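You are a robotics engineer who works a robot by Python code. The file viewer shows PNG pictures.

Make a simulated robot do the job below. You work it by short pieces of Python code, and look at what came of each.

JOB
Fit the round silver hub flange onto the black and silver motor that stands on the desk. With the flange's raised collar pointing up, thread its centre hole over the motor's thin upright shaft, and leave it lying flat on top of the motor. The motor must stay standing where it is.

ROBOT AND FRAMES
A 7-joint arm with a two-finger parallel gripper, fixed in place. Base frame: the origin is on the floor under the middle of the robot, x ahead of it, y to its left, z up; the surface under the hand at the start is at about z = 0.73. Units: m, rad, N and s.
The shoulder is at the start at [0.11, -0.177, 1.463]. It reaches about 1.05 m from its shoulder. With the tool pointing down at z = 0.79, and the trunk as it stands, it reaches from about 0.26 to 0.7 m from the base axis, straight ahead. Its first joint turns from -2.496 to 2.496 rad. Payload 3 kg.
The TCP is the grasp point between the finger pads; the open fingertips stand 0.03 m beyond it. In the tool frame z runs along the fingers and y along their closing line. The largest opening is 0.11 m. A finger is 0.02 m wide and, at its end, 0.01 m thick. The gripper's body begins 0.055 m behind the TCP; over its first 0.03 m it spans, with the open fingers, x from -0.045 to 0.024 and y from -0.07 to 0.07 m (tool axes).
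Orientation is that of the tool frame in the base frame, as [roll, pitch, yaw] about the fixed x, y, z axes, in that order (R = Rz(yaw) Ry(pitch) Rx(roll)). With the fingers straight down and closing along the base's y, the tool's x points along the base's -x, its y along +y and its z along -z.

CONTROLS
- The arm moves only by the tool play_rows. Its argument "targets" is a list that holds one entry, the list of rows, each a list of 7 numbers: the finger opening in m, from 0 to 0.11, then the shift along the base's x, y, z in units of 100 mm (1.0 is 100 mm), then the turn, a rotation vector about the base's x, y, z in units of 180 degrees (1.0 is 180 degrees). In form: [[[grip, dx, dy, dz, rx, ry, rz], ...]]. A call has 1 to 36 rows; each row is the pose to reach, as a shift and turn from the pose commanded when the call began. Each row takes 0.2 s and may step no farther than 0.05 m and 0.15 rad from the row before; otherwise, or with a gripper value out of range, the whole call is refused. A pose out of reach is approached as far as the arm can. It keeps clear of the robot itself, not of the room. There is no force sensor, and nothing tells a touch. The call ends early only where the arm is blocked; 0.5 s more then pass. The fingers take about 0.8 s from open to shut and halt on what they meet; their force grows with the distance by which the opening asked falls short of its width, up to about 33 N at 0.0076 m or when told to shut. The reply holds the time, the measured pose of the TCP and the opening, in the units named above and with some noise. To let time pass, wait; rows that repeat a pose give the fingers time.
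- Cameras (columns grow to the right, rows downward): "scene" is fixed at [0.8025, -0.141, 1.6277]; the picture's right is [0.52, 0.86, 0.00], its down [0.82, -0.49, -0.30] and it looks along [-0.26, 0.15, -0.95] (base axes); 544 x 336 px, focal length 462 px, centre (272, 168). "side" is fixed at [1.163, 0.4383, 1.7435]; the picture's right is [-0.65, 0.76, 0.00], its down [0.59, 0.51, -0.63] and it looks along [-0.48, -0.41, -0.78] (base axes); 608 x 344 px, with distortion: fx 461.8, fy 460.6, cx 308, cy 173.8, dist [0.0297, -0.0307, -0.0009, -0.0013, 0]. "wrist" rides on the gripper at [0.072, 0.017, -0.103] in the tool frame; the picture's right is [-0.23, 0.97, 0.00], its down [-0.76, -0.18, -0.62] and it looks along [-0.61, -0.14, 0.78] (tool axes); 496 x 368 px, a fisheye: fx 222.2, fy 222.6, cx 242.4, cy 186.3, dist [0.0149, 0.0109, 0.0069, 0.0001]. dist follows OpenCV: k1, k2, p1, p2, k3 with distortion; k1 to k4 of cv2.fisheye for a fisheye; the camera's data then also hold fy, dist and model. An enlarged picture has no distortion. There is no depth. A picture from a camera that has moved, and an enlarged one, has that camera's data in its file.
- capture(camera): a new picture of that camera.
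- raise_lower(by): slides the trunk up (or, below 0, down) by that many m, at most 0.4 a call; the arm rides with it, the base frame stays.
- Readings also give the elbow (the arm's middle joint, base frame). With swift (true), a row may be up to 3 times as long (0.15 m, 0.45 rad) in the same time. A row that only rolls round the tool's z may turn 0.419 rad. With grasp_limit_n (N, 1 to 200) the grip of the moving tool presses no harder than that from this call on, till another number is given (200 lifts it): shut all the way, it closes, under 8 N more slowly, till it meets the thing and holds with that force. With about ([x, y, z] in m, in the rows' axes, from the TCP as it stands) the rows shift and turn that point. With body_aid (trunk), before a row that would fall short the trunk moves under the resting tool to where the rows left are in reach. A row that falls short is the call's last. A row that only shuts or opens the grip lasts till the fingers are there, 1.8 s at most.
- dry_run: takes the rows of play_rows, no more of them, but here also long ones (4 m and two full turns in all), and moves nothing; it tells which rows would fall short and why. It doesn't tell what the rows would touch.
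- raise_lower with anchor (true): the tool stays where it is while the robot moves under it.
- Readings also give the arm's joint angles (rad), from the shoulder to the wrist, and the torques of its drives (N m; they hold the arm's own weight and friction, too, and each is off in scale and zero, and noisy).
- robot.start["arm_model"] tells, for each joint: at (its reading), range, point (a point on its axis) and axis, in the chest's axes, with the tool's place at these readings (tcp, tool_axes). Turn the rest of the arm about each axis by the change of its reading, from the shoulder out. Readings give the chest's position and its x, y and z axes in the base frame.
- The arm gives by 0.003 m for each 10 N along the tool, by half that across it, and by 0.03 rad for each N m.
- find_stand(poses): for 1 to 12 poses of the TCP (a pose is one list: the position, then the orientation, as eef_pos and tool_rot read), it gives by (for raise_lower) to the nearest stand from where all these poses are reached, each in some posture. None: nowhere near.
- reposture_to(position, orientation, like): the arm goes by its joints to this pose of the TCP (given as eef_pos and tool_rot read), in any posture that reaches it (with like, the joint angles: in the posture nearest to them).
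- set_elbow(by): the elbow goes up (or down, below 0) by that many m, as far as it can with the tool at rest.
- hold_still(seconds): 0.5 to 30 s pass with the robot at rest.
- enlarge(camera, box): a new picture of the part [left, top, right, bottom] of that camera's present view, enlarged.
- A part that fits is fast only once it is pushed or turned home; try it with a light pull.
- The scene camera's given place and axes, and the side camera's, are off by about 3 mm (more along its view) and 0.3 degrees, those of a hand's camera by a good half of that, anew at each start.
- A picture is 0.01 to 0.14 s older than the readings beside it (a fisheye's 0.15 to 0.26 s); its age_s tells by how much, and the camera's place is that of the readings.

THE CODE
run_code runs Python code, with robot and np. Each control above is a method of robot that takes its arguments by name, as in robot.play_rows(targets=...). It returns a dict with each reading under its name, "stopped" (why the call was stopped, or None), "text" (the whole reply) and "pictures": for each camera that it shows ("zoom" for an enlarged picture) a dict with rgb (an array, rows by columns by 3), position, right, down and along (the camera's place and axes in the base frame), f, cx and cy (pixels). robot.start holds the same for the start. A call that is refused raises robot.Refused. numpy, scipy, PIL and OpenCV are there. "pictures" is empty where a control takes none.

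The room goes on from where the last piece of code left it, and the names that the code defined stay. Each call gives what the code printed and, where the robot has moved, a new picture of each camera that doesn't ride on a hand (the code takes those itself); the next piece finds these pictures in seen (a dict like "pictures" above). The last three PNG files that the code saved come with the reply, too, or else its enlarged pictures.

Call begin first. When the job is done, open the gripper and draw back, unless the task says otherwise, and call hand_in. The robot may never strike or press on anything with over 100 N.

Request:
begin()

```text
The code runs in /workdir/runs/start0.
time_s: 0.0
eef_pos: [0.6285, 0.092, 1.0042]
tool_rot: [3.141, 0.0, 3.14]
finger_gap: 0.1101
joint angles: [0.316, 0.297, -0.634, 0.216, -0.75, -0.688, 0.457]
joint torques: [0.18, 11.71, -6.85, 2.62, 0.0, -0.08, -0.02]
elbow: [0.4334, -0.0026, 1.2031]
trunk travel left (down, up): [-0.77, 0.12]
chest position: [0.0022, -0.0006, 1.3763]
chest axes: [[1.0, 0.0, -0.0018], [0.0, 1.0, 0.0006], [0.0018, -0.0006, 1.0]]
at 0 s; pictures: scene, side
```

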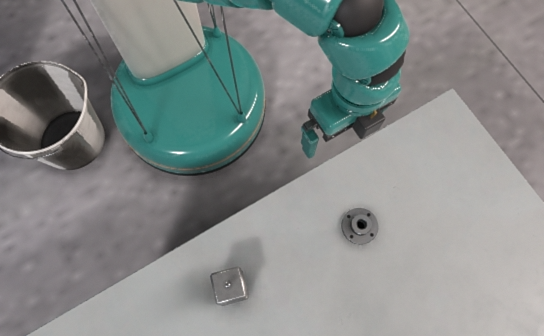

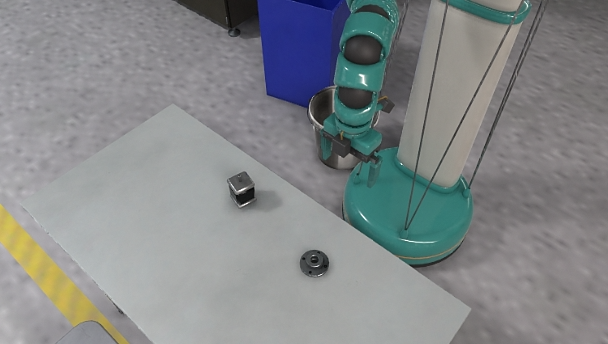

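```python
import numpy as np, cv2
from PIL import Image
print(robot.start.keys())
print(robot.start['arm_model'])
for k,v in robot.start['pictures'].items():
    print(k,{a:b for a,b in v.items() if a!='rgb'})
Z={}
for nm,cam,box in [('sf','scene',[330,196,390,256]),('sm','scene',[198,255,258,315]),('df','side',[284,233,344,293]),('dm','side',[212,160,272,220])]:
    r=robot.enlarge(camera=cam,box=box)
    p=r['pictures']['zoom'];Z[nm]=p
    print(nm,p['rgb'].shape,{a:b for a,b in p.items() if a!='rgb'})
im=np.vstack([np.hstack([Z['sf']['rgb'],Z['sm']['rgb']]),np.hstack([Z['df']['rgb'],Z['dm']['rgb']])])
Image.fromarray(im).save('a.png')
```

```text
dict_keys(['stopped', 'text', 'time_s', 'eef_pos', 'tool_rot', 'finger_gap', 'joint angles', 'joint torques', 'elbow', 'trunk travel left (down, up)', 'chest position', 'chest axes', 'pictures', 'arm_model'])
{'at': [0.3159, 0.29671, -0.63321, 0.21712, -0.75084, -0.68679, 0.45675], 'range': [[-2.46091, 2.46091], [-0.41888, 0.64577], [-0.62832, 0.62832], [-0.29671, 0.64577], [-2.86234, 2.86234], [-0.68068, 0.68068], [-3.00197, 3.00197]], 'point': [[0.1073, -0.1763, 0.0854], [0.1604, -0.1936, -0.1158], [0.2594, -0.1854, -0.1897], [0.4319, -0.0012, -0.1718], [0.4834, 0.0242, -0.1411], [0.6247, 0.0935, -0.176], [0.6249, 0.0934, -0.236]], 'axis': [[0.0018, -0.0006, -1.0], [-0.932, -2.8516, 0.0001], [-1.1938, 0.3901, -1.5565], [2.4502, -2.0625, -2.3963], [0.7904, 0.3901, 0.4724], [1.3234, -2.6923, 0.0092], [0.0033, -0.0018, -1.0]], 'slides': [False, False, False, False, False, False, False], 'tcp': [0.6254, 0.0932, -0.371], 'tool_axes': [[-1.0, -0.0002, -0.0033], [-0.0002, 1.0, -0.0018], [0.0033, -0.0018, -1.0]]}
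scene {'position': array([ 0.8025, -0.141 ,  1.6277]), 'right': array([0.5167, 0.8562, 0.    ]), 'down': array([ 0.8168, -0.493 , -0.2996]), 'along': array([-0.2565,  0.1548, -0.9541]), 'f': 461.6, 'cx': 272.0, 'cy': 168.0, 'age_s': 0.078}
wrist {'position': array([0.5557, 0.1094, 1.1075]), 'right': array([ 0.2257,  0.9742, -0.    ]), 'down': array([ 0.7615, -0.1765,  0.6235]), 'along': array([ 0.6075, -0.1407, -0.7818]), 'f': 222.2, 'cx': 242.4, 'cy': 186.3, 'fy': 222.6, 'dist': array([0.0149, 0.0109, 0.0069, 0.0001]), 'model': 'fisheye', 'age_s': 0.239}
side {'position': array([1.163 , 0.4383, 1.7435]), 'right': array([-0.6524,  0.7578,  0.    ]), 'down': array([ 0.5891,  0.5071, -0.6291]), 'along': array([-0.4768, -0.4105, -0.7773]), 'f': 461.8, 'cx': 308.0, 'cy': 173.8, 'fy': 460.6, 'dist': array([ 0.0297, -0.0307, -0.0009, -0.0013,  0.    ]), 'model': 'radial', 'age_s': 0.043}
sf (336, 544, 3) {'position': array([ 0.8025, -0.141 ,  1.6277]), 'right': array([0.5167, 0.8562, 0.    ]), 'down': array([ 0.8168, -0.493 , -0.2996]), 'along': array([-0.2565,  0.1548, -0.9541]), 'f': 2584.8, 'cx': -220.8, 'cy': -156.8, 'age_s': 0.078}
sm (336, 544, 3) {'position': array([ 0.8025, -0.141 ,  1.6277]), 'right': array([0.5167, 0.8562, 0.    ]), 'down': array([ 0.8168, -0.493 , -0.2996]), 'along': array([-0.2565,  0.1548, -0.9541]), 'f': 2584.8, 'cx': 518.4, 'cy': -487.2, 'age_s': 0.078}
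df (346, 608, 3) {'position': array([1.163 , 0.4383, 1.7435]), 'right': array([-0.6524,  0.7578,  0.    ]), 'down': array([ 0.5891,  0.5071, -0.6291]), 'along': array([-0.4768, -0.4105, -0.7773]), 'f': 2657.8, 'cx': 269.2, 'cy': -341.5, 'age_s': 0.043}
dm (346, 608, 3) {'position': array([1.163 , 0.4383, 1.7435]), 'right': array([-0.6524,  0.7578,  0.    ]), 'down': array([ 0.5891,  0.5071, -0.6291]), 'along': array([-0.4768, -0.4105, -0.7773]), 'f': 2654.2, 'cx': 682.5, 'cy': 79.4, 'age_s': 0.043}
Traceback (most recent call last):
  File "code1", line 13, in <module>
    im=np.vstack([np.hstack([Z['sf']['rgb'],Z['sm']['rgb']]),np.hstack([Z['df']['rgb'],Z['dm']['rgb']])])
ValueError: all the input array dimensions except for the concatenation axis must match exactly, but along dimension 1, the array at index 0 has size 1088 and the array at index 1 has size 1216
at 0 s; pictures: 003_zoom.png, 004_zoom.png, 005_zoom.png
```

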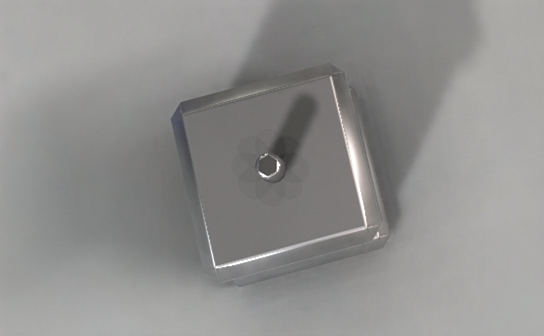

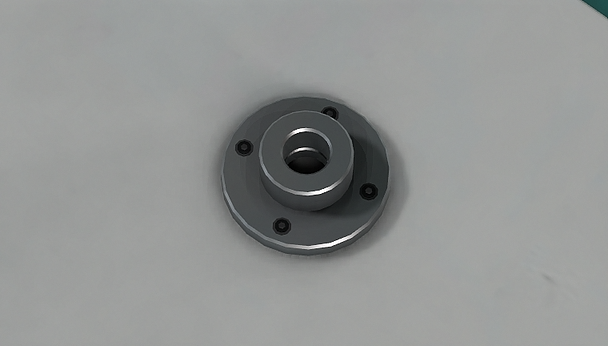

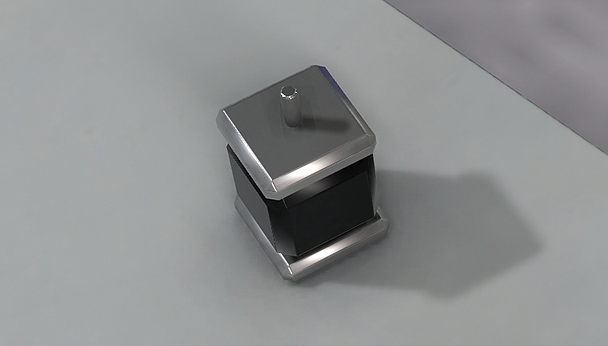

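```python
def ray(p,u,v):
    if p.get('model')=='fisheye':
        K=np.array([[p['f'],0,p['cx']],[0,p['fy'],p['cy']],[0,0,1]])
        x,y=cv2.fisheye.undistortPoints(np.array([[[u,v]]],float),K,np.array(p['dist']))[0,0]
    elif p.get('model')=='radial':
        K=np.array([[p['f'],0,p['cx']],[0,p['fy'],p['cy']],[0,0,1]])
        x,y=cv2.undistortPoints(np.array([[[u,v]]],float),K,np.array(p['dist']))[0,0]
    else:
        x=(u-p['cx'])/p['f'];y=(v-p['cy'])/p.get('fy',p['f'])
    d=np.array(p['along'])+x*np.array(p['right'])+y*np.array(p['down'])
    return np.array(p['position']),d/np.linalg.norm(d)
def tri(rays):
    A=np.zeros((3,3));b=np.zeros(3)
    for o,d in rays:
        M=np.eye(3)-np.outer(d,d);A+=M;b+=M@o
    X=np.linalg.solve(A,b)
    return X,[float(np.linalg.norm(np.cross(X-o,d))) for o,d in rays]
def onz(p,u,v,z):
    o,d=ray(p,u,v);return o+d*(z-o[2])/d[2]
def proj(p,X):
    X=np.atleast_2d(X)-np.array(p['position'])
    c=np.stack([X@np.array(p['right']),X@np.array(p['down']),X@np.array(p['along'])],1)
    if p.get('model')=='fisheye':
        K=np.array([[p['f'],0,p['cx']],[0,p['fy'],p['cy']],[0,0,1]])
        return cv2.fisheye.projectPoints(c[None],np.zeros(3),np.zeros(3),K,np.array(p['dist']))[0][0]
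    if p.get('model')=='radial':
        K=np.array([[p['f'],0,p['cx']],[0,p['fy'],p['cy']],[0,0,1]])
        return cv2.projectPoints(c,np.zeros(3),np.zeros(3),K,np.array(p['dist']))[0][:,0]
    return np.stack([p['f']*c[:,0]/c[:,2]+p['cx'],p.get('fy',p['f'])*c[:,1]/c[:,2]+p['cy']],1)
np.set_printoptions(precision=4,suppress=True)
print('shaft tip',tri([ray(Z['sm'],267.5,165.5),ray(Z['dm'],288.5,91)]))
Image.fromarray(Z['sf']['rgb']).resize((1088,672),Image.LANCZOS).save('a.png')
r=robot.capture(camera='wrist');Image.fromarray(r['pictures']['wrist']['rgb']).resize((992,736),Image.LANCZOS).save('b.png')
```

```text
shaft tip (array([ 0.7201, -0.1801,  0.8203]), [0.004290561622534353, 0.00429056162253443])
at 0 s; pictures: a.png, b.png
```

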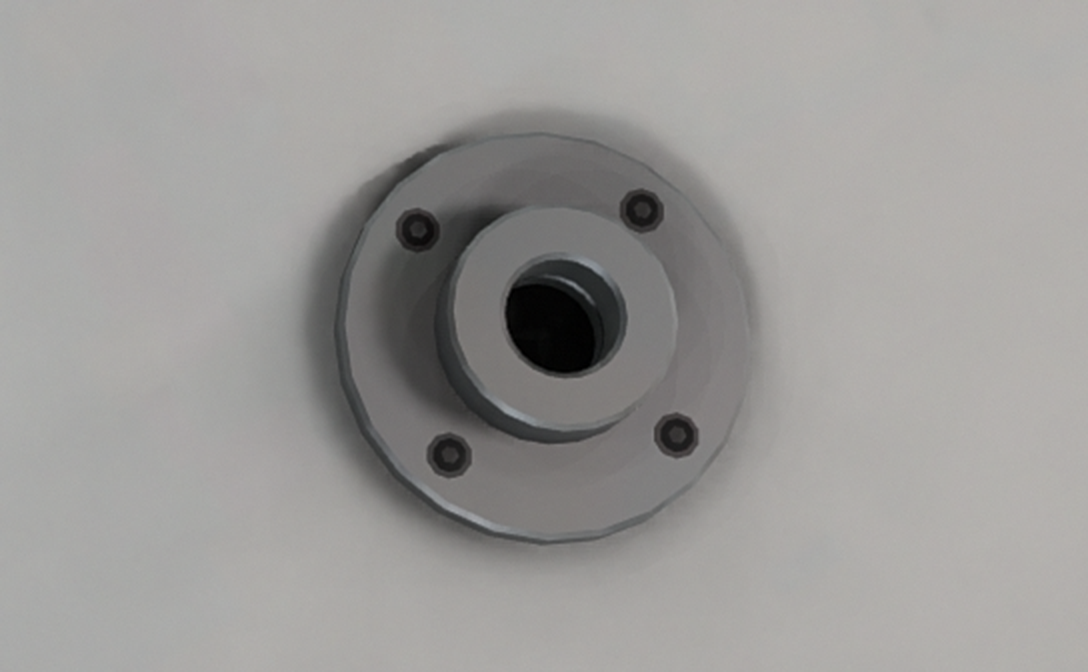

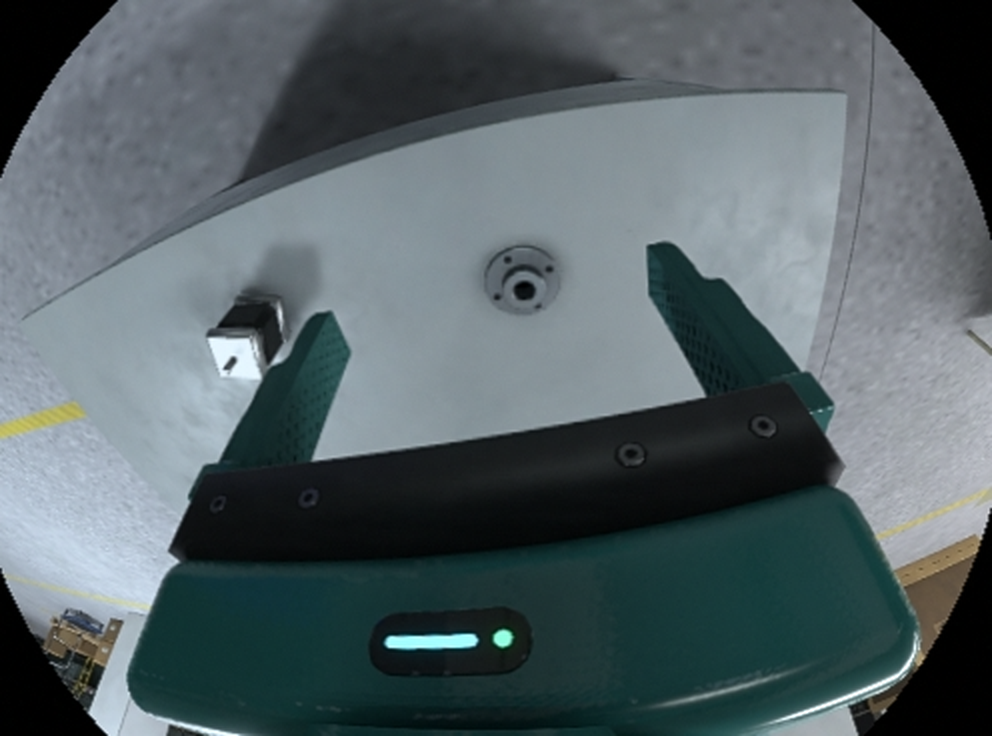

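```python
W0=r['pictures']['wrist']
print('collar top',tri([ray(Z['sf'],282.7,158.5),ray(Z['df'],307,150.5)]))
print('collar top3',tri([ray(Z['sf'],282.7,158.5),ray(Z['df'],307,150.5),ray(W0,262,145)]))
S=[(209,115),(321,105.5),(338,217.5),(224.7,227.5)]
D=[(330,113.5),(369,191),(282,226),(243.5,147.5)]
for s,d in zip(S,D): print(tri([ray(Z['sf'],*s),ray(Z['df'],*d)]))
S=[(182,114),(331,76),(366,228),(216,266)]
D=[(319,66),(365,136),(273,179),(224,108)]
for s,d in zip(S,D): print(tri([ray(Z['sm'],*s),ray(Z['dm'],*d)]))
for nm,box in [('wf',[232,112,292,168]),('wm',[92,138,152,198])]:
    Z[nm]=robot.enlarge(camera='wrist',box=box)['pictures']['zoom']
    print({a:b for a,b in Z[nm].items() if a!='rgb'})
```

```text
collar top (array([0.7477, 0.0947, 0.7467]), [0.005653654545812645, 0.005653654545812586])
collar top3 (array([0.7485, 0.097 , 0.7485]), [0.007058481940792521, 0.004993054990646841, 0.0042821134487857435])
(array([0.7207, 0.0853, 0.7306]), [0.005464143981860473, 0.005464143981860566])
(array([0.7382, 0.1213, 0.7301]), [0.005562977199194723, 0.005562977199194876])
(array([0.774 , 0.1038, 0.7296]), [0.0054155093793991915, 0.005415509379399059])
(array([0.7568, 0.0677, 0.7301]), [0.005140186623893543, 0.0051401866238934])
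(array([ 0.6897, -0.1963,  0.7965]), [0.004900184021949024, 0.0049001840219492065])
(array([ 0.7043, -0.1508,  0.7967]), [0.004211905908923203, 0.004211905908923282])
(array([ 0.7496, -0.164 ,  0.7986]), [0.004950228196812769, 0.004950228196812659])
(array([ 0.736 , -0.2094,  0.7993]), [0.004440582498531579, 0.004440582498531458])
{'position': array([0.5557, 0.1094, 1.1075]), 'right': array([ 0.2257,  0.9742, -0.    ]), 'down': array([ 0.7615, -0.1765,  0.6235]), 'along': array([ 0.6075, -0.1407, -0.7818]), 'f': 1747.3, 'cx': 84.6, 'cy': 627.5, 'age_s': 0.239}
{'position': array([0.5557, 0.1094, 1.1075]), 'right': array([ 0.2257,  0.9742, -0.    ]), 'down': array([ 0.7615, -0.1765,  0.6235]), 'along': array([ 0.6075, -0.1407, -0.7818]), 'f': 1315.7, 'cx': 1061.6, 'cy': 377.8, 'age_s': 0.239}
at 0 s; pictures: 007_zoom.png, 008_zoom.png
```

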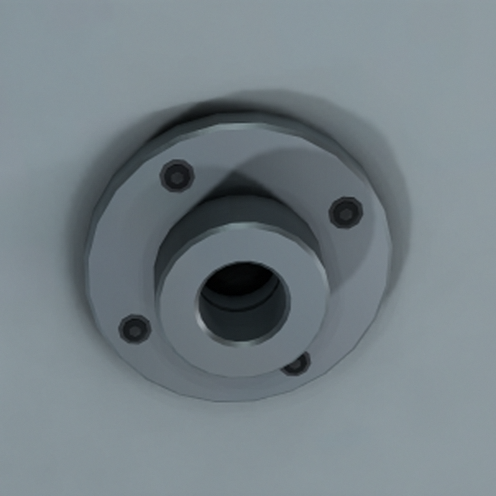

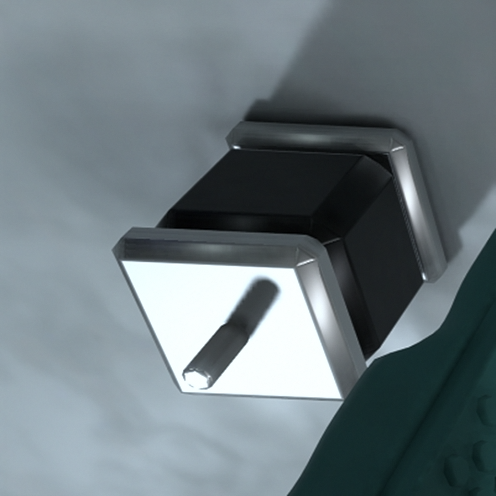

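```python
dn=[np.pi,0,np.pi]
poses=[[0.748,0.096,0.76]+dn,[0.748,0.096,0.90]+dn,[0.72,-0.18,0.82]+dn,[0.72,-0.18,0.92]+dn]
print(robot.find_stand(poses=poses)['text'])
for p in poses: print(robot.find_stand(poses=[p])['text'])
print(robot.dry_run(targets=[[[0.11,1.2,0,-1,0,0,0],[0.11,1.2,0,-2.4,0,0,0],[0.11,0.9,-2.7,-1,0,0,0],[0.11,0.9,-2.7,-1.8,0,0,0]]])['text'])
```

```text
by: None
by: -0.4
by: -0.2
by: -0.2
by: -0.1
would fall short: row 1, 2, 3 (row 1: the arm can't take that pose from this posture; short by 0.023 m and 0.0 rad; another posture of the arm reaches the last pose; with body_aid the robot looks for a place from which the rows are in reach)
at 0 s; pictures: scene, side
```

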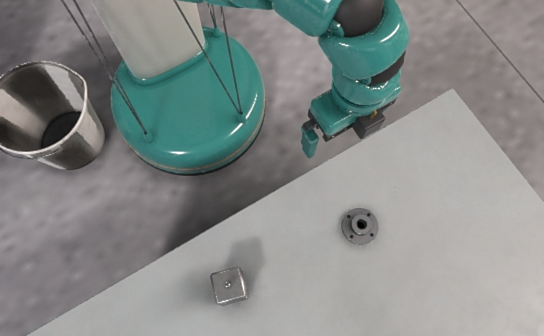

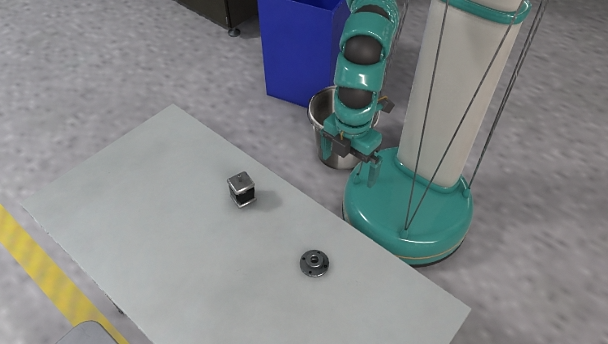

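```python
from scipy.spatial.transform import Rotation as Ro
from scipy.optimize import least_squares
AM=robot.start['arm_model']
q0=np.array(AM['at']);RG=np.array(AM['range'])
def fk(q):
    p=np.array(AM['tcp']);R=np.array(AM['tool_axes']).T
    for i in range(6,-1,-1):
        Ri=Ro.from_rotvec(np.array(AM['axis'][i])*(q[i]-q0[i])).as_matrix()
        pt=np.array(AM['point'][i]);p=pt+Ri@(p-pt);R=Ri@R
    return p,R
def Rt(yaw,lean=(0,0,0)): return (Ro.from_rotvec(lean)*Ro.from_euler('xyz',[np.pi,0,np.pi+yaw])).as_matrix()
def ik(p,R,cz,n=12,seed=None):
    best=None;rng=np.random.default_rng(0)
    mid=RG.mean(1);hw=(RG[:,1]-RG[:,0])/2
    for k in range(n):
        s=np.clip(q0 if seed is None else seed,RG[:,0]+1e-3,RG[:,1]-1e-3) if k==0 else rng.uniform(RG[:,0],RG[:,1])
        def f(q):
            a,B=fk(q)
            return np.r_[(a+[0.002,0,cz]-p)*100,Ro.from_matrix(B@R.T).as_rotvec()*30,0.1*((q-mid)/hw)**4]
        o=least_squares(f,s,bounds=(RG[:,0],RG[:,1]),max_nfev=60)
        if best is None or o.cost<best.cost:best=o
    return best.x,np.linalg.norm(best.fun[:3])/100,np.linalg.norm(best.fun[3:6])/30,np.abs((best.x-mid)/hw).max()
for cz in [1.25,1.15,1.05,0.95]:
    for P in [[0.748,0.096,0.765],[0.748,0.096,0.86],[0.72,-0.18,0.83],[0.72,-0.18,0.90]]:
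        q,e,er,m=ik(np.array(P),Rt(0),cz,n=4)
        print(cz,P,q,round(e,4),round(er,3),round(m,2))
```

```text
1.25 [0.748, 0.096, 0.765] [-0.1914  0.3537 -0.1148  0.182  -0.1069 -0.5626  0.3681] 0.0559 0.112 0.83
1.25 [0.748, 0.096, 0.86] [-0.1917  0.4044 -0.116   0.1823 -0.0819 -0.6212  0.379 ] 0.0413 0.087 0.91
1.25 [0.72, -0.18, 0.83] [ 0.42    0.4344 -0.2556  0.0631 -0.1291 -0.5299  0.0737] 0.0 0.0 0.78
1.25 [0.72, -0.18, 0.9] [ 0.5066  0.4861 -0.3129  0.0483 -0.0654 -0.558   0.1097] 0.0 0.0 0.82
1.15 [0.748, 0.096, 0.765] [-0.1916  0.4071 -0.116   0.1823 -0.0804 -0.6241  0.3796] 0.0408 0.087 0.92
1.15 [0.748, 0.096, 0.86] [-0.1893  0.459  -0.1148  0.1826 -0.0477 -0.6772  0.3902] 0.0376 0.081 0.99
1.15 [0.72, -0.18, 0.83] [ 0.4237  0.5183 -0.2497  0.0286 -0.0069 -0.5575  0.075 ] 0.0 0.0 0.82
1.15 [0.72, -0.18, 0.9] [ 0.2629  0.5641 -0.1312  0.0243  0.0328 -0.5956  0.0048] 0.0 0.0 0.88
1.05 [0.748, 0.096, 0.765] [-0.1891  0.4619 -0.1147  0.1824 -0.0457 -0.6795  0.3908] 0.0377 0.082 1.0
1.05 [0.748, 0.096, 0.86] [-0.1825  0.534  -0.1088  0.1386  0.0092 -0.6807  0.4052] 0.0446 0.115 1.0
1.05 [0.72, -0.18, 0.83] [ 0.2054  0.5757 -0.0905  0.0365  0.0299 -0.624  -0.0177] 0.0 0.0 0.92
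1.05 [0.72, -0.18, 0.9] [ 0.2385  0.6044 -0.1063  0.0623  0.0579 -0.6807 -0.0048] 0.0052 0.016 1.0
0.95 [0.748, 0.096, 0.765] [-0.1821  0.5376 -0.1085  0.1365  0.0119 -0.6807  0.4057] 0.0453 0.117 1.0
0.95 [0.748, 0.096, 0.86] [-0.1717  0.6011 -0.1038  0.1055  0.0595 -0.6807  0.4099] 0.0635 0.179 1.0
0.95 [0.72, -0.18, 0.83] [ 0.2438  0.6262 -0.1057  0.0523  0.0735 -0.6807 -0.0062] 0.0127 0.04 1.0
0.95 [0.72, -0.18, 0.9] [ 0.678   0.6338 -0.4129 -0.089  -2.8623  0.4583 -3.002 ] 0.0373 0.099 1.0
at 0 s; pictures: none, as the robot has not moved
```

```python
import time
t=time.time()
for xy in [(0.748,0.096),(0.72,-0.18)]:
    for z in [0.76,0.80,0.85,0.90,0.95,1.0,1.05,1.1,1.15,1.2,1.25,1.3]:
        print(xy,z,robot.find_stand(poses=[[xy[0],xy[1],z]+dn])['text'])
print(time.time()-t)
```

```text
(0.748, 0.096) 0.76 by: -0.4
(0.748, 0.096) 0.8 by: -0.3
(0.748, 0.096) 0.85 by: -0.3
(0.748, 0.096) 0.9 by: -0.2
(0.748, 0.096) 0.95 by: -0.2
(0.748, 0.096) 1.0 by: -0.1
(0.748, 0.096) 1.05 by: -0.1
(0.748, 0.096) 1.1 by: 0.0
(0.748, 0.096) 1.15 by: 0.0
(0.748, 0.096) 1.2 by: 0.1
(0.748, 0.096) 1.25 by: 0.1
(0.748, 0.096) 1.3 by: None
(0.72, -0.18) 0.76 by: -0.2
(0.72, -0.18) 0.8 by: -0.2
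(0.72, -0.18) 0.85 by: -0.1
(0.72, -0.18) 0.9 by: -0.1
(0.72, -0.18) 0.95 by: 0.0
(0.72, -0.18) 1.0 by: 0.0
(0.72, -0.18) 1.05 by: 0.0
(0.72, -0.18) 1.1 by: 0.0
(0.72, -0.18) 1.15 by: 0.0
(0.72, -0.18) 1.2 by: 0.0
(0.72, -0.18) 1.25 by: 0.1
(0.72, -0.18) 1.3 by: 0.1
5.246648550033569
at 0 s; pictures: scene, side
```

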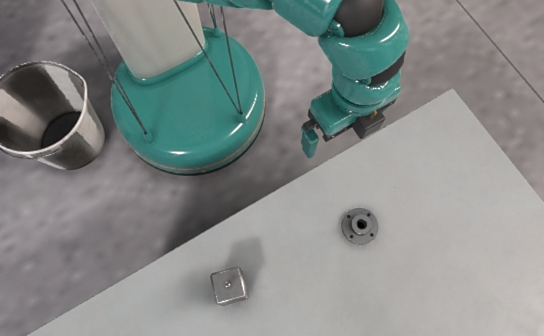

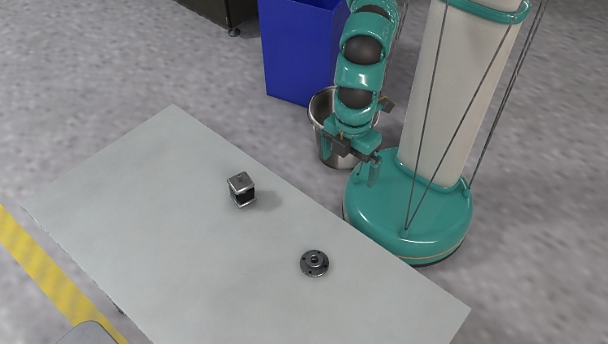

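```python
def st(r):
    print({k:(np.round(r[k],4).tolist() if r[k] is not None and not isinstance(r[k],str) else r[k]) for k in ['time_s','stopped','eef_pos','tool_rot','finger_gap','joint angles','elbow','chest position'] if k in r})
r=robot.raise_lower(by=-0.12,anchor=True);print(r['text'])
print(robot.dry_run(targets=[[[0.11,x,0,0,0,0,0] for x in [0.3,0.6,0.9,1.2]]])['text'])
```

```text
time_s: 0.6
eef_pos: [0.6304, 0.0917, 1.004]
tool_rot: [3.141, -0.001, 3.14]
finger_gap: 0.1101
joint angles: [0.309, 0.3, -0.627, 0.216, -0.735, -0.686, 0.461]
joint torques: [0.55, 11.57, -7.42, 2.8, 0.0, -0.1, 0.02]
elbow: [0.4365, -0.0004, 1.2075]
out of reach, approached as far as the arm can: row 1
trunk travel left (down, up): [-0.767, 0.123]
chest position: [0.0023, -0.0005, 1.3763]
chest axes: [[1.0, 0.0, -0.0019], [0.0, 1.0, 0.0006], [0.0019, -0.0006, 1.0]]
every row is in reach
at 1 s; pictures: scene, side
```

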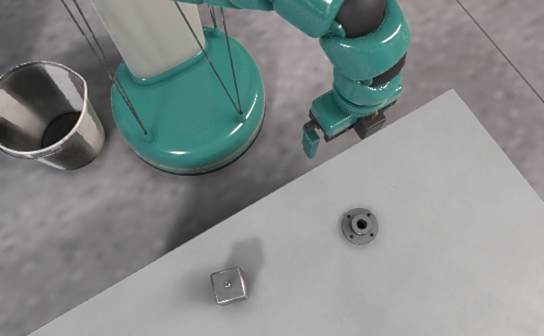

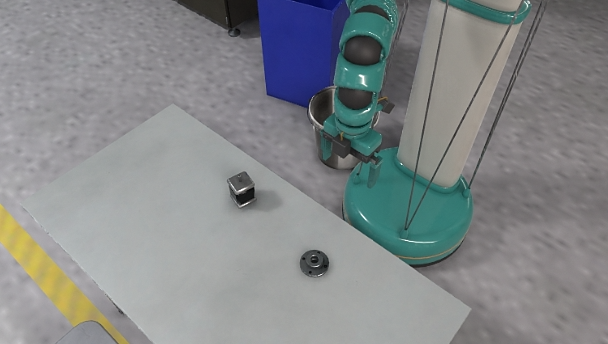

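```python
cur=r
def pose(r): return np.array(r['eef_pos']),Ro.from_euler('xyz',r['tool_rot'])
G=0.11
def rows_to(p,R=None,g=None,step=0.03,rstep=0.1,hold=1):
    p0,R0=pose(cur)
    d=np.array(p)-p0
    rv=(Ro.from_matrix(R)*R0.inv()).as_rotvec() if R is not None else np.zeros(3)
    n=max(1,int(np.ceil(max(np.linalg.norm(d)/step,np.linalg.norm(rv)/rstep))))
    g=G if g is None else g
    rows=[[g]+list(d*10*k/n)+list(rv/np.pi*k/n) for k in range(1,n+1)]
    rows+= [rows[-1]]*hold
    return [[[float(x) for x in row] for row in rows]]
def dry(p,R=None,**k): print(robot.dry_run(targets=rows_to(p,R,**k))['text'])
def go(p,R=None,g=None,step=0.03,rstep=0.1,hold=1,**k):
    global cur
    cur=robot.play_rows(targets=rows_to(p,R,g,step,rstep,hold),**k);st(cur)
    for l in cur['text'].split('\n'):
        if 'reach' in l or 'block' in l or 'short' in l: print('!!',l)
    return cur
def trunk(by,**k):
    global cur
    cur=robot.raise_lower(by=by,**k);st(cur)
    for l in cur['text'].split('\n'):
        if 'reach' in l or 'block' in l or 'short' in l: print('!!',l)
go([0.72,0.09,1.004],Rt(0))
for z in [1.05,1.10,1.13,0.95]: dry([0.748,0.096,z],Rt(0))
```

```text
{'time_s': 2.5, 'stopped': None, 'eef_pos': [0.7191, 0.0912, 1.0035], 'tool_rot': [3.141, -0.001, 3.14], 'finger_gap': 0.1101, 'joint angles': [0.056, 0.457, -0.326, 0.096, -0.122, -0.597, 0.56], 'elbow': [0.5308, -0.0211, 1.2508], 'chest position': [0.0032, -0.0009, 1.3783]}
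every row is in reach
every row is in reach
every row is in reach
would fall short: row 3, 4 (row 3: the arm can't take that pose from this posture; short by 0.012 m and 0.0 rad; the last pose is in reach with the trunk moved by -0.05 m; with body_aid the robot looks for a place from which the rows are in reach)
at 3 s; pictures: scene, side
```

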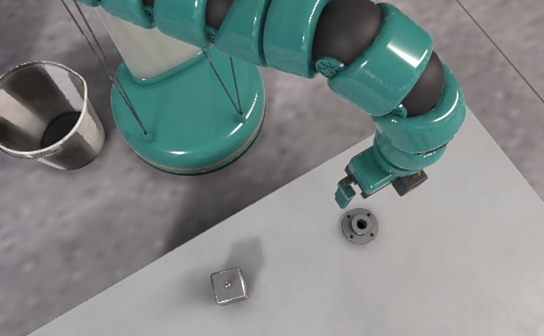

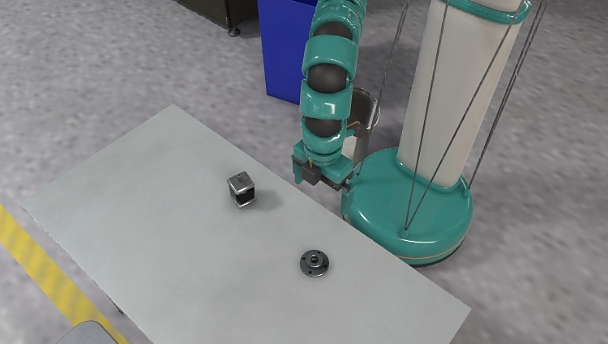

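```python
OBS=[]
def wz(X,half=0.05,name=None,cam='wrist'):
    p=robot.capture(camera=cam)['pictures'][cam]
    X=np.array(X);u,v=proj(p,X)[0]
    h=p['f']*half/np.linalg.norm(X-p['position'])
    h=max(h,p['rgb'].shape[0]/12)
    H,Wd=p['rgb'].shape[:2]
    box=[int(max(0,u-h)),int(max(0,v-h)),int(min(Wd,u+h)),int(min(H,v+h))]
    rr=robot.enlarge(camera=cam,box=box);z=rr['pictures']['zoom']
    z['eef']=cur['eef_pos'];z['rot']=cur['tool_rot'];z['full']=p
    if name: Z[name]=z;Image.fromarray(z['rgb']).save(name+'.png')
    return z
FL=np.array([0.748,0.096,0.74])
go([0.748,0.096,1.06],Rt(0))
trunk(-0.12)
robot.hold_still(seconds=0.5)
wz(FL,name='f1')
trunk(-0.1)
cur=robot.hold_still(seconds=0.5);st(cur)
z=wz(FL,name='f2')
Image.fromarray(z['full']['rgb']).resize((992,736),Image.LANCZOS).save('b.png')
```

```text
{'time_s': 4.7, 'stopped': None, 'eef_pos': [0.7467, 0.0966, 1.0625], 'tool_rot': [3.141, -0.001, 3.14], 'finger_gap': 0.1101, 'joint angles': [-0.143, 0.548, -0.182, 0.016, 0.026, -0.567, 0.506], 'elbow': [0.5547, -0.0051, 1.3283], 'chest position': [0.004, -0.0002, 1.3744]}
{'time_s': 6.6, 'stopped': None, 'eef_pos': [0.7464, 0.0958, 0.9413], 'tool_rot': [3.141, -0.001, 3.14], 'finger_gap': 0.1101, 'joint angles': [-0.15, 0.553, -0.175, 0.012, 0.03, -0.567, 0.504], 'elbow': [0.5534, -0.0102, 1.2083], 'chest position': [0.0019, -0.0006, 1.254]}
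{'time_s': 8.9, 'stopped': None, 'eef_pos': [0.7476, 0.096, 0.8428], 'tool_rot': [3.141, -0.001, 3.14], 'finger_gap': 0.1101, 'joint angles': [-0.155, 0.553, -0.171, 0.012, 0.028, -0.567, 0.501], 'elbow': [0.5551, -0.0069, 1.1062], 'chest position': [0.0032, -0.0005, 1.154]}
{'time_s': 9.4, 'stopped': None, 'eef_pos': [0.7475, 0.0961, 0.8424], 'tool_rot': [3.141, -0.001, 3.14], 'finger_gap': 0.1101, 'joint angles': [-0.155, 0.553, -0.171, 0.012, 0.028, -0.565, 0.501], 'elbow': [0.5524, -0.0119, 1.1071], 'chest position': [0.0033, -0.0005, 1.1539]}
at 9 s; pictures: scene, side, f1.png, f2.png, b.png
```

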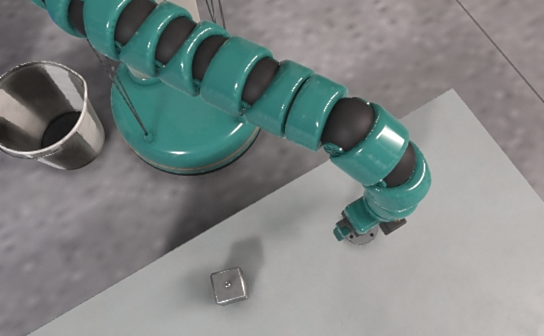

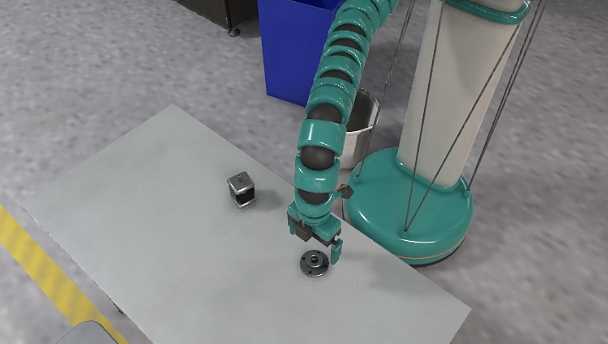

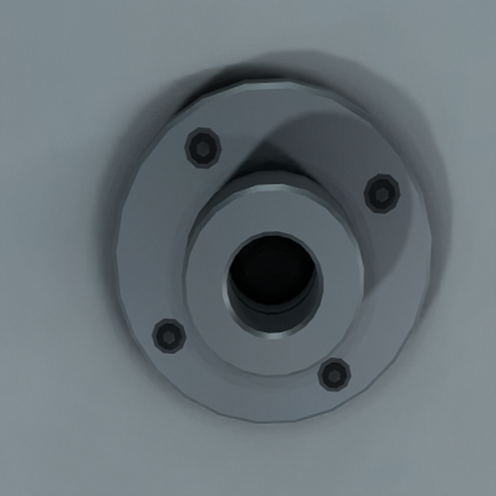

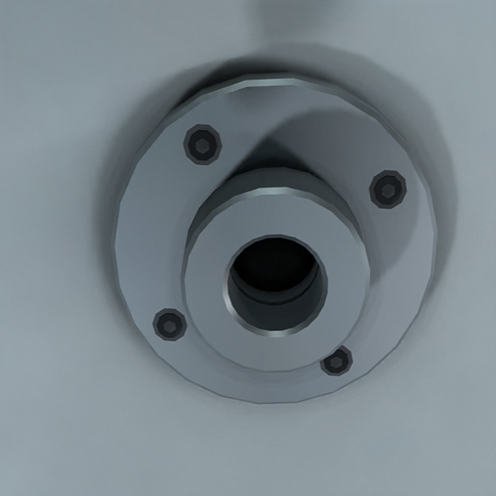

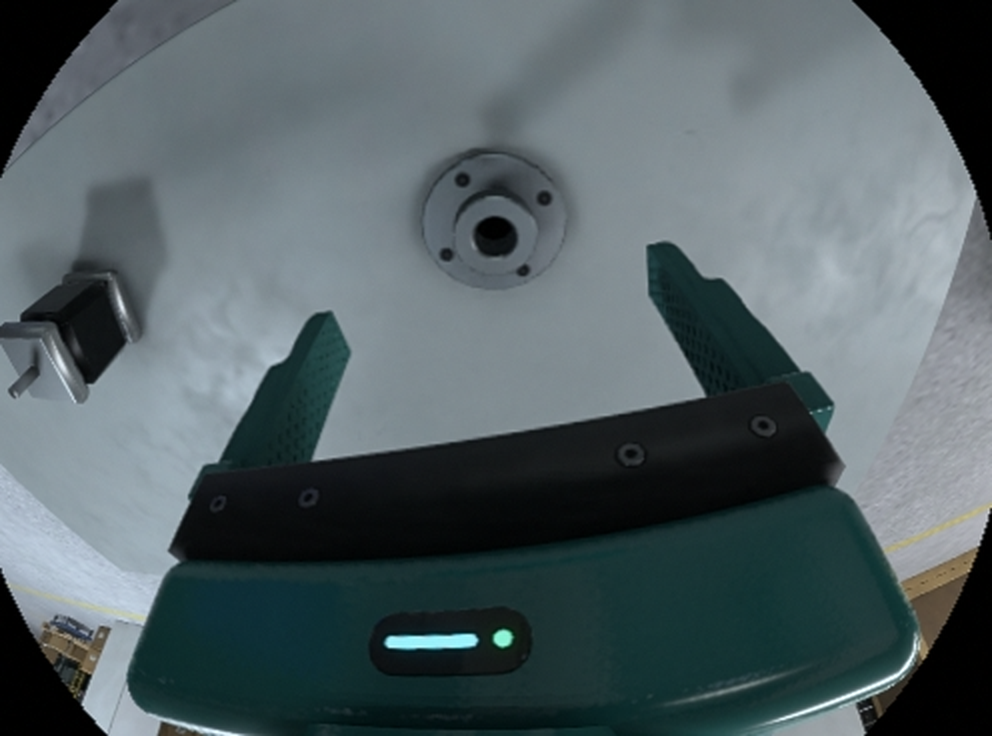

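```python
def settle(t=0.5):
    global cur
    cur=robot.hold_still(seconds=t)
go([0.748,0.096,0.843],Rt(np.pi/2),rstep=0.13);settle()
wz(FL,name='f3')
go([0.748,0.096,0.843],Rt(0),rstep=0.13)
go([0.748,0.096,0.843],Rt(-np.pi/2),rstep=0.13);settle()
wz(FL,name='f4')
go([0.748,0.096,0.843],Rt(0),rstep=0.13)
```

```text
{'time_s': 12.4, 'stopped': None, 'eef_pos': [0.7479, 0.096, 0.843], 'tool_rot': [3.138, 0.004, -1.566], 'finger_gap': 0.1101, 'joint angles': [-0.162, 0.552, -0.166, 0.014, 0.03, -0.567, -1.079], 'elbow': [0.5533, -0.009, 1.1044], 'chest position': [0.0033, -0.0004, 1.1539]}
{'time_s': 16.2, 'stopped': None, 'eef_pos': [0.7476, 0.0955, 0.8423], 'tool_rot': [-3.136, 0.005, -3.139], 'finger_gap': 0.1101, 'joint angles': [-0.183, 0.595, -0.155, -0.038, 0.056, -0.539, 0.489], 'elbow': [0.554, -0.0058, 1.1196], 'chest position': [0.0026, -0.0004, 1.1346]}
{'time_s': 19.4, 'stopped': None, 'eef_pos': [0.7469, 0.0959, 0.8441], 'tool_rot': [-3.135, -0.005, 1.57], 'finger_gap': 0.1101, 'joint angles': [-0.52, 0.613, 0.08, -0.07, -0.038, -0.518, 1.937], 'elbow': [0.5497, 0.019, 1.1339], 'chest position': [0.0025, -0.0003, 1.1346]}
{'time_s': 23.0, 'stopped': None, 'eef_pos': [0.7506, 0.0953, 0.8434], 'tool_rot': [3.131, 0.001, -3.141], 'finger_gap': 0.1101, 'joint angles': [-0.164, 0.564, -0.161, 0.016, 0.047, -0.581, 0.492], 'elbow': [0.556, -0.0077, 1.0994], 'chest position': [0.0015, -0.0011, 1.1279]}
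at 23 s; pictures: scene, side, f3.png, f4.png
```

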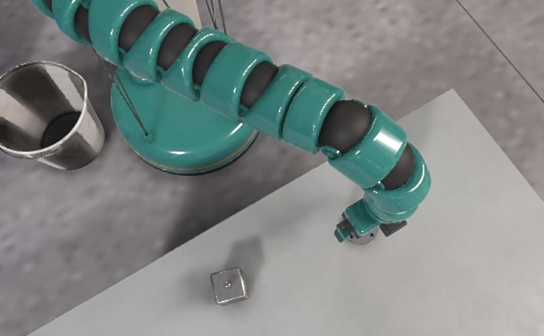

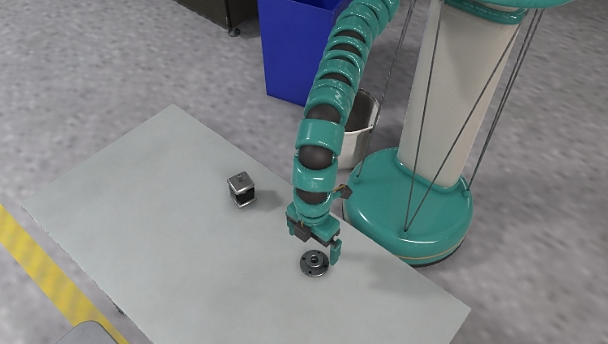

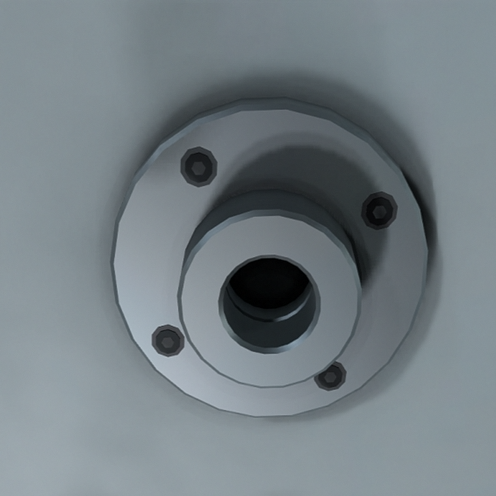

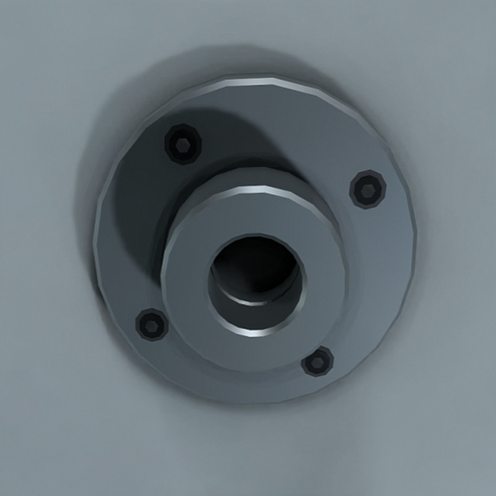

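```python
Z['wf']['eef']=robot.start['eef_pos'];Z['wf']['rot']=robot.start['tool_rot']
obs={'wf':dict(A=(177,176.5),B=(346,213),D=(134.5,329),T=(243,303)),
'f1':dict(A=(203,148),B=(381.5,193.5),C=(334.5,375),D=(169,336),T=(273,285)),
'f2':dict(A=(202.5,145),B=(388,189.5),C=(336,360.5),D=(169.5,325),T=(275,285)),
'f3':dict(D=(198.5,166.5),A=(379.5,210.5),B=(330,376),C=(168,340.5),T=(269.5,304)),
'f4':dict(B=(183,145),C=(367.5,189.5),D=(317.5,361),A=(151.5,324.5),T=(255.5,285))}
def corr(p,c):
    # c: translation (cam axes), rotation (cam axes)
    B=np.array([p['right'],p['down'],p['along']]).T
    B2=B@Ro.from_rotvec(c[3:6]).as_matrix()
    q=dict(p);q['position']=np.array(p['position'])+B@c[:3];q['right'],q['down'],q['along']=B2.T
    return q
def fit(obs,init,extra=None):
    names=sorted(init);views=list(obs)
    def f(x):
        c=x[:6];P={n:x[6+3*i:9+3*i] for i,n in enumerate(names)}
        off=6+3*len(names);res=[c[:3]/0.002,c[3:]/0.003]
        for j,v in enumerate(views):
            e=x[off+6*j:off+6*j+6];p=corr(Z[v],c+e)
            res+=[e[:3]/0.0003,e[3:]/0.001]
            for n,uv in obs[v].items(): res.append((proj(p,P[n])[0]-uv)/1.0)
        return np.concatenate(res)
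    x0=np.r_[np.zeros(6),np.concatenate([init[n] for n in names]),np.zeros(6*len(views))]
    o=least_squares(f,x0,x_scale=1e-3)
    cov=np.linalg.inv(o.jac.T@o.jac);sd=np.sqrt(np.diag(cov))
    print('cost',o.cost,'c',o.x[:6],sd[:6])
    P={n:o.x[6+3*i:9+3*i] for i,n in enumerate(names)}
    for i,n in enumerate(names):print(n,P[n],sd[6+3*i:9+3*i])
    print(o.x[6+3*len(names):].reshape(-1,6)*1000)
    return o.x[:6],P
init=dict(A=[0.7207,0.0853,0.73],B=[0.7382,0.1213,0.73],C=[0.774,0.1038,0.73],D=[0.7568,0.0677,0.73],T=[0.748,0.096,0.75])
C,P=fit(obs,init)
print((P['A']+P['B']+P['C']+P['D'])/4)
p=corr(Z['f2'],C)
for nm,uv,z in [('discL',(112,240),P['A'][2]),('discR',(437,245),P['A'][2]),('colL',(181,280),P['T'][2]),('colR',(370,275),P['T'][2]),('holeL',(223,285),P['T'][2]),('holeR',(328,285),P['T'][2])]:
    X=onz(p,*uv,z);print(nm,X,np.linalg.norm(X[:2]-P['T'][:2]))
```

```text
cost 6.7878188682942335 c [-0.0024 -0.0002 -0.0001  0.003  -0.0013  0.0012] [0.0005 0.0014 0.0016 0.002  0.002  0.0027]
A [0.7203 0.0894 0.7351] [0.0003 0.0003 0.0026]
B [0.7379 0.1254 0.7351] [0.0003 0.0003 0.0027]
C [0.774  0.1079 0.7348] [0.0003 0.0003 0.0027]
D [0.7564 0.0718 0.7349] [0.0003 0.0003 0.0027]
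T [0.7472 0.0986 0.75  ] [0.0002 0.0002 0.0026]
[[-0.1256 -0.0176 -0.0251  0.0703 -0.552  -0.0983]
 [ 0.2772 -0.278  -0.1096  1.0584  0.8467  0.4648]
 [-0.1506  0.2354  0.1618 -0.6222 -0.3404 -0.1387]
 [-0.043   0.0549 -0.0487 -0.1102 -0.0824 -0.0783]
 [-0.0127  0.0018  0.0188 -0.0596 -0.0126 -0.0147]]
[0.7472 0.0986 0.735 ]
discL [0.7342 0.0653 0.7351] 0.03575272375717165
discR [0.7517 0.1347 0.7351] 0.03634462725863044
colL [0.7411 0.08   0.75  ] 0.01958007926101515
colR [0.7492 0.1187 0.75  ] 0.020191153509121415
holeL [0.7442 0.0883 0.75  ] 0.010745567592765364
holeR [0.7492 0.1098 0.75  ] 0.011358882306764526
at 23 s; pictures: none, as the robot has not moved
```

```python
trunk(0.075)
dry([0.72,-0.178,0.915],Rt(0))
go([0.72,-0.178,0.915],Rt(0));settle()
MO=np.array([0.72,-0.178,0.81])
wz(MO,half=0.045,name='m1')
go([0.72,-0.178,0.915],Rt(np.pi/2),rstep=0.13);settle()
wz(MO,half=0.045,name='m2')
go([0.72,-0.178,0.915],Rt(0),rstep=0.13)
go([0.72,-0.178,0.915],Rt(-np.pi/2),rstep=0.13);settle()
wz(MO,half=0.045,name='m3')
go([0.72,-0.178,0.915],Rt(0),rstep=0.13)
```

```text
{'time_s': 24.5, 'stopped': None, 'eef_pos': [0.7488, 0.0963, 0.9158], 'tool_rot': [3.136, 0.0, 3.139], 'finger_gap': 0.1101, 'joint angles': [-0.166, 0.567, -0.162, 0.012, 0.045, -0.578, 0.496], 'elbow': [0.5538, -0.0107, 1.1727], 'chest position': [0.0025, -0.001, 1.2013]}
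every row is in reach
{'time_s': 27.9, 'stopped': None, 'eef_pos': [0.7196, -0.1787, 0.9168], 'tool_rot': [3.141, 0.0, 3.139], 'finger_gap': 0.1101, 'joint angles': [0.946, 0.553, -0.625, 0.049, 0.082, -0.597, 0.321], 'elbow': [0.5123, -0.2481, 1.1655], 'chest position': [0.0029, -0.0015, 1.2122]}
{'time_s': 31.4, 'stopped': None, 'eef_pos': [0.721, -0.1776, 0.9144], 'tool_rot': [3.138, 0.006, -1.568], 'finger_gap': 0.1101, 'joint angles': [0.932, 0.571, -0.616, 0.031, 0.138, -0.579, -1.253], 'elbow': [0.5121, -0.247, 1.1702], 'chest position': [0.003, -0.0014, 1.2122]}
{'time_s': 35.1, 'stopped': None, 'eef_pos': [0.721, -0.1773, 0.9148], 'tool_rot': [3.14, -0.003, -3.136], 'finger_gap': 0.1101, 'joint angles': [0.934, 0.527, -0.621, 0.051, 0.01, -0.593, 0.305], 'elbow': [0.5112, -0.2422, 1.1651], 'chest position': [0.0029, -0.0019, 1.2317]}
{'time_s': 38.3, 'stopped': None, 'eef_pos': [0.7197, -0.1786, 0.915], 'tool_rot': [-3.134, -0.003, 1.564], 'finger_gap': 0.1101, 'joint angles': [0.805, 0.408, -0.583, 0.169, -0.361, -0.695, 1.733], 'elbow': [0.5094, -0.2089, 1.1169], 'chest position': [0.0028, -0.0018, 1.2316]}
{'time_s': 42.0, 'stopped': None, 'eef_pos': [0.7206, -0.1773, 0.9153], 'tool_rot': [3.141, -0.002, -3.139], 'finger_gap': 0.1101, 'joint angles': [0.941, 0.546, -0.625, 0.033, 0.068, -0.574, 0.314], 'elbow': [0.509, -0.2422, 1.1757], 'chest position': [0.0022, -0.0027, 1.232]}
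at 42 s; pictures: scene, side, m1.png, m2.png, m3.png
```

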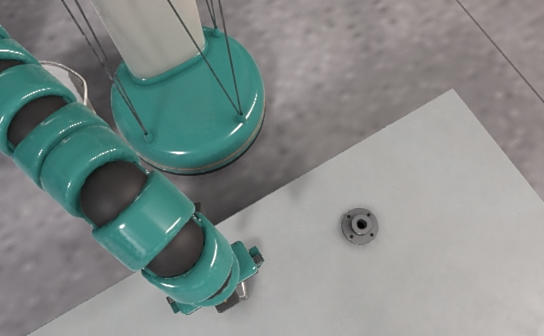

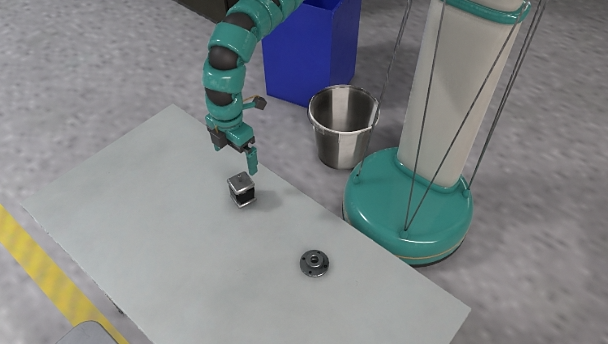

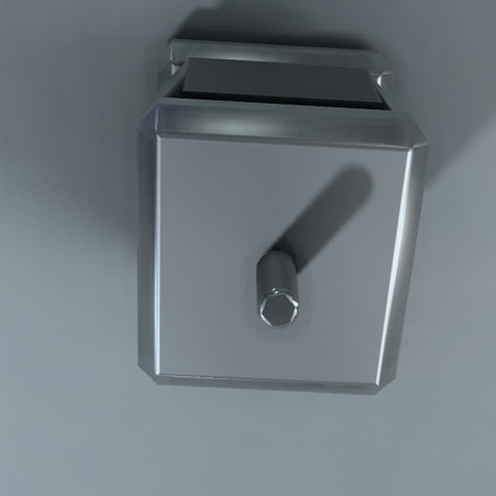

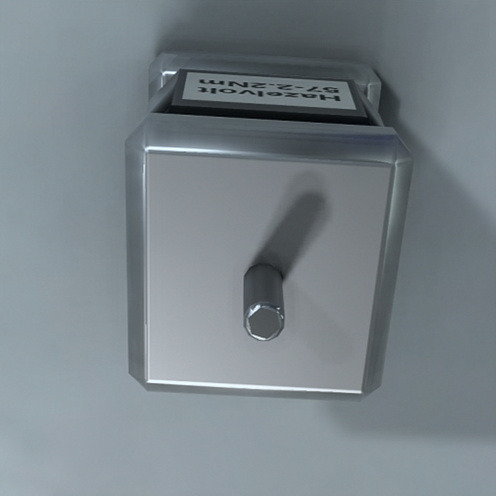

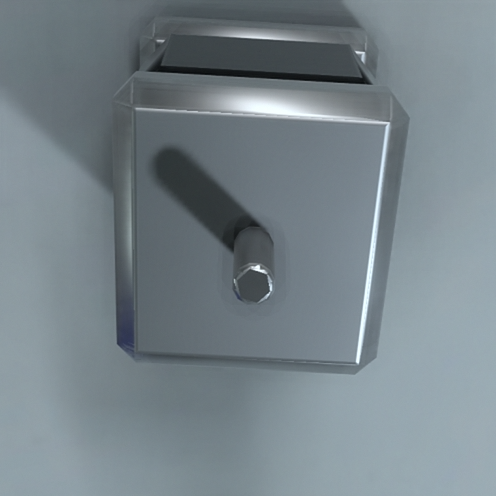

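```python
obs['m1']=dict(a=(159,137),b=(410,151),c=(378,385),d=(157,374),S=(278,310))
obs['m2']=dict(d=(146,152),a=(392,166),b=(362,392),c=(147,381),S=(264,323))
obs['m3']=dict(b=(134,109),c=(388,124),d=(358,363),a=(137,349),S=(253.5,286))
obs['wm']=dict(a=(119,262),b=(296,267),d=(183,393),S=(197,380))
Z['wm']['eef']=robot.start['eef_pos']
init.update(a=[0.69,-0.196,0.8],b=[0.704,-0.151,0.8],c=[0.75,-0.164,0.8],d=[0.736,-0.209,0.8],S=[0.72,-0.18,0.82])
C,P=fit(obs,init)
print((P['a']+P['b']+P['c']+P['d'])/4)
def toolpt(v):
    p,R=pose(cur);return p+R.apply(v)
go(cur['eef_pos'],None);settle()
z1=wz(toolpt([0,0.055,0.02]),half=0.025,name='t1');z2=wz(toolpt([0,-0.055,0.02]),half=0.025,name='t2')
cur=robot.play_rows(targets=[[[0.04,0,0,0,0,0,0]]*2]);settle();st(cur)
z3=wz(toolpt([0,0,0.02]),half=0.04,name='t3')
```

```text
cost 25.598795362909744 c [-0.0017 -0.0005 -0.0006  0.0016 -0.0014 -0.0005] [0.0004 0.0013 0.0016 0.0018 0.0016 0.0018]
A [0.7204 0.0897 0.735 ] [0.0003 0.0002 0.0023]
B [0.7379 0.1257 0.735 ] [0.0003 0.0003 0.0023]
C [0.7741 0.1082 0.7347] [0.0003 0.0003 0.0024]
D [0.7565 0.072  0.7347] [0.0003 0.0003 0.0024]
S [ 0.7204 -0.1745  0.8259] [0.0002 0.0002 0.0022]
T [0.7472 0.0989 0.7499] [0.0002 0.0002 0.0023]
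a [ 0.6913 -0.1905  0.8041] [0.0003 0.0003 0.0022]
b [ 0.7044 -0.1452  0.8036] [0.0003 0.0003 0.0022]
c [ 0.7498 -0.1584  0.8039] [0.0003 0.0003 0.0023]
d [ 0.7366 -0.2038  0.8039] [0.0003 0.0003 0.0022]
[[-0.2098 -0.0835 -0.0362  0.3772 -0.9283 -0.188 ]
 [ 0.2108 -0.2802 -0.1187  1.0793  0.6386  0.3711]
 [-0.313   0.2813  0.1874 -0.7452 -0.7163 -0.2591]
 [-0.3815  0.2442  0.0346 -0.6004 -0.8652 -0.3346]
 [-0.3366 -0.1082 -0.0231  0.2269 -0.7525 -0.2779]
 [ 0.2864 -0.5618 -0.1327  1.4226  0.6561  0.1398]
 [ 0.1111  0.0413 -0.0042 -0.1405  0.2657  0.0795]
 [ 0.5665  0.4069  0.0366 -1.1246  1.3435  0.2562]
 [ 0.0268  0.0493  0.0436 -0.3191  0.2044  0.1541]]
[ 0.7205 -0.1745  0.8039]
{'time_s': 42.4, 'stopped': None, 'eef_pos': [0.7206, -0.1776, 0.9153], 'tool_rot': [3.141, -0.002, -3.139], 'finger_gap': 0.1101, 'joint angles': [0.941, 0.546, -0.625, 0.033, 0.068, -0.574, 0.316], 'elbow': [0.509, -0.2422, 1.1757], 'chest position': [0.0022, -0.0028, 1.232]}
{'time_s': 44.8, 'stopped': None, 'eef_pos': [0.7205, -0.1775, 0.9158], 'tool_rot': [3.141, 0.003, -3.137], 'finger_gap': 0.0403, 'joint angles': [0.948, 0.548, -0.63, 0.033, 0.066, -0.572, 0.318], 'elbow': [0.5123, -0.2456, 1.1742], 'chest position': [0.0021, -0.0028, 1.232]}
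at 45 s; pictures: scene, side, t1.png, t2.png, t3.png
```

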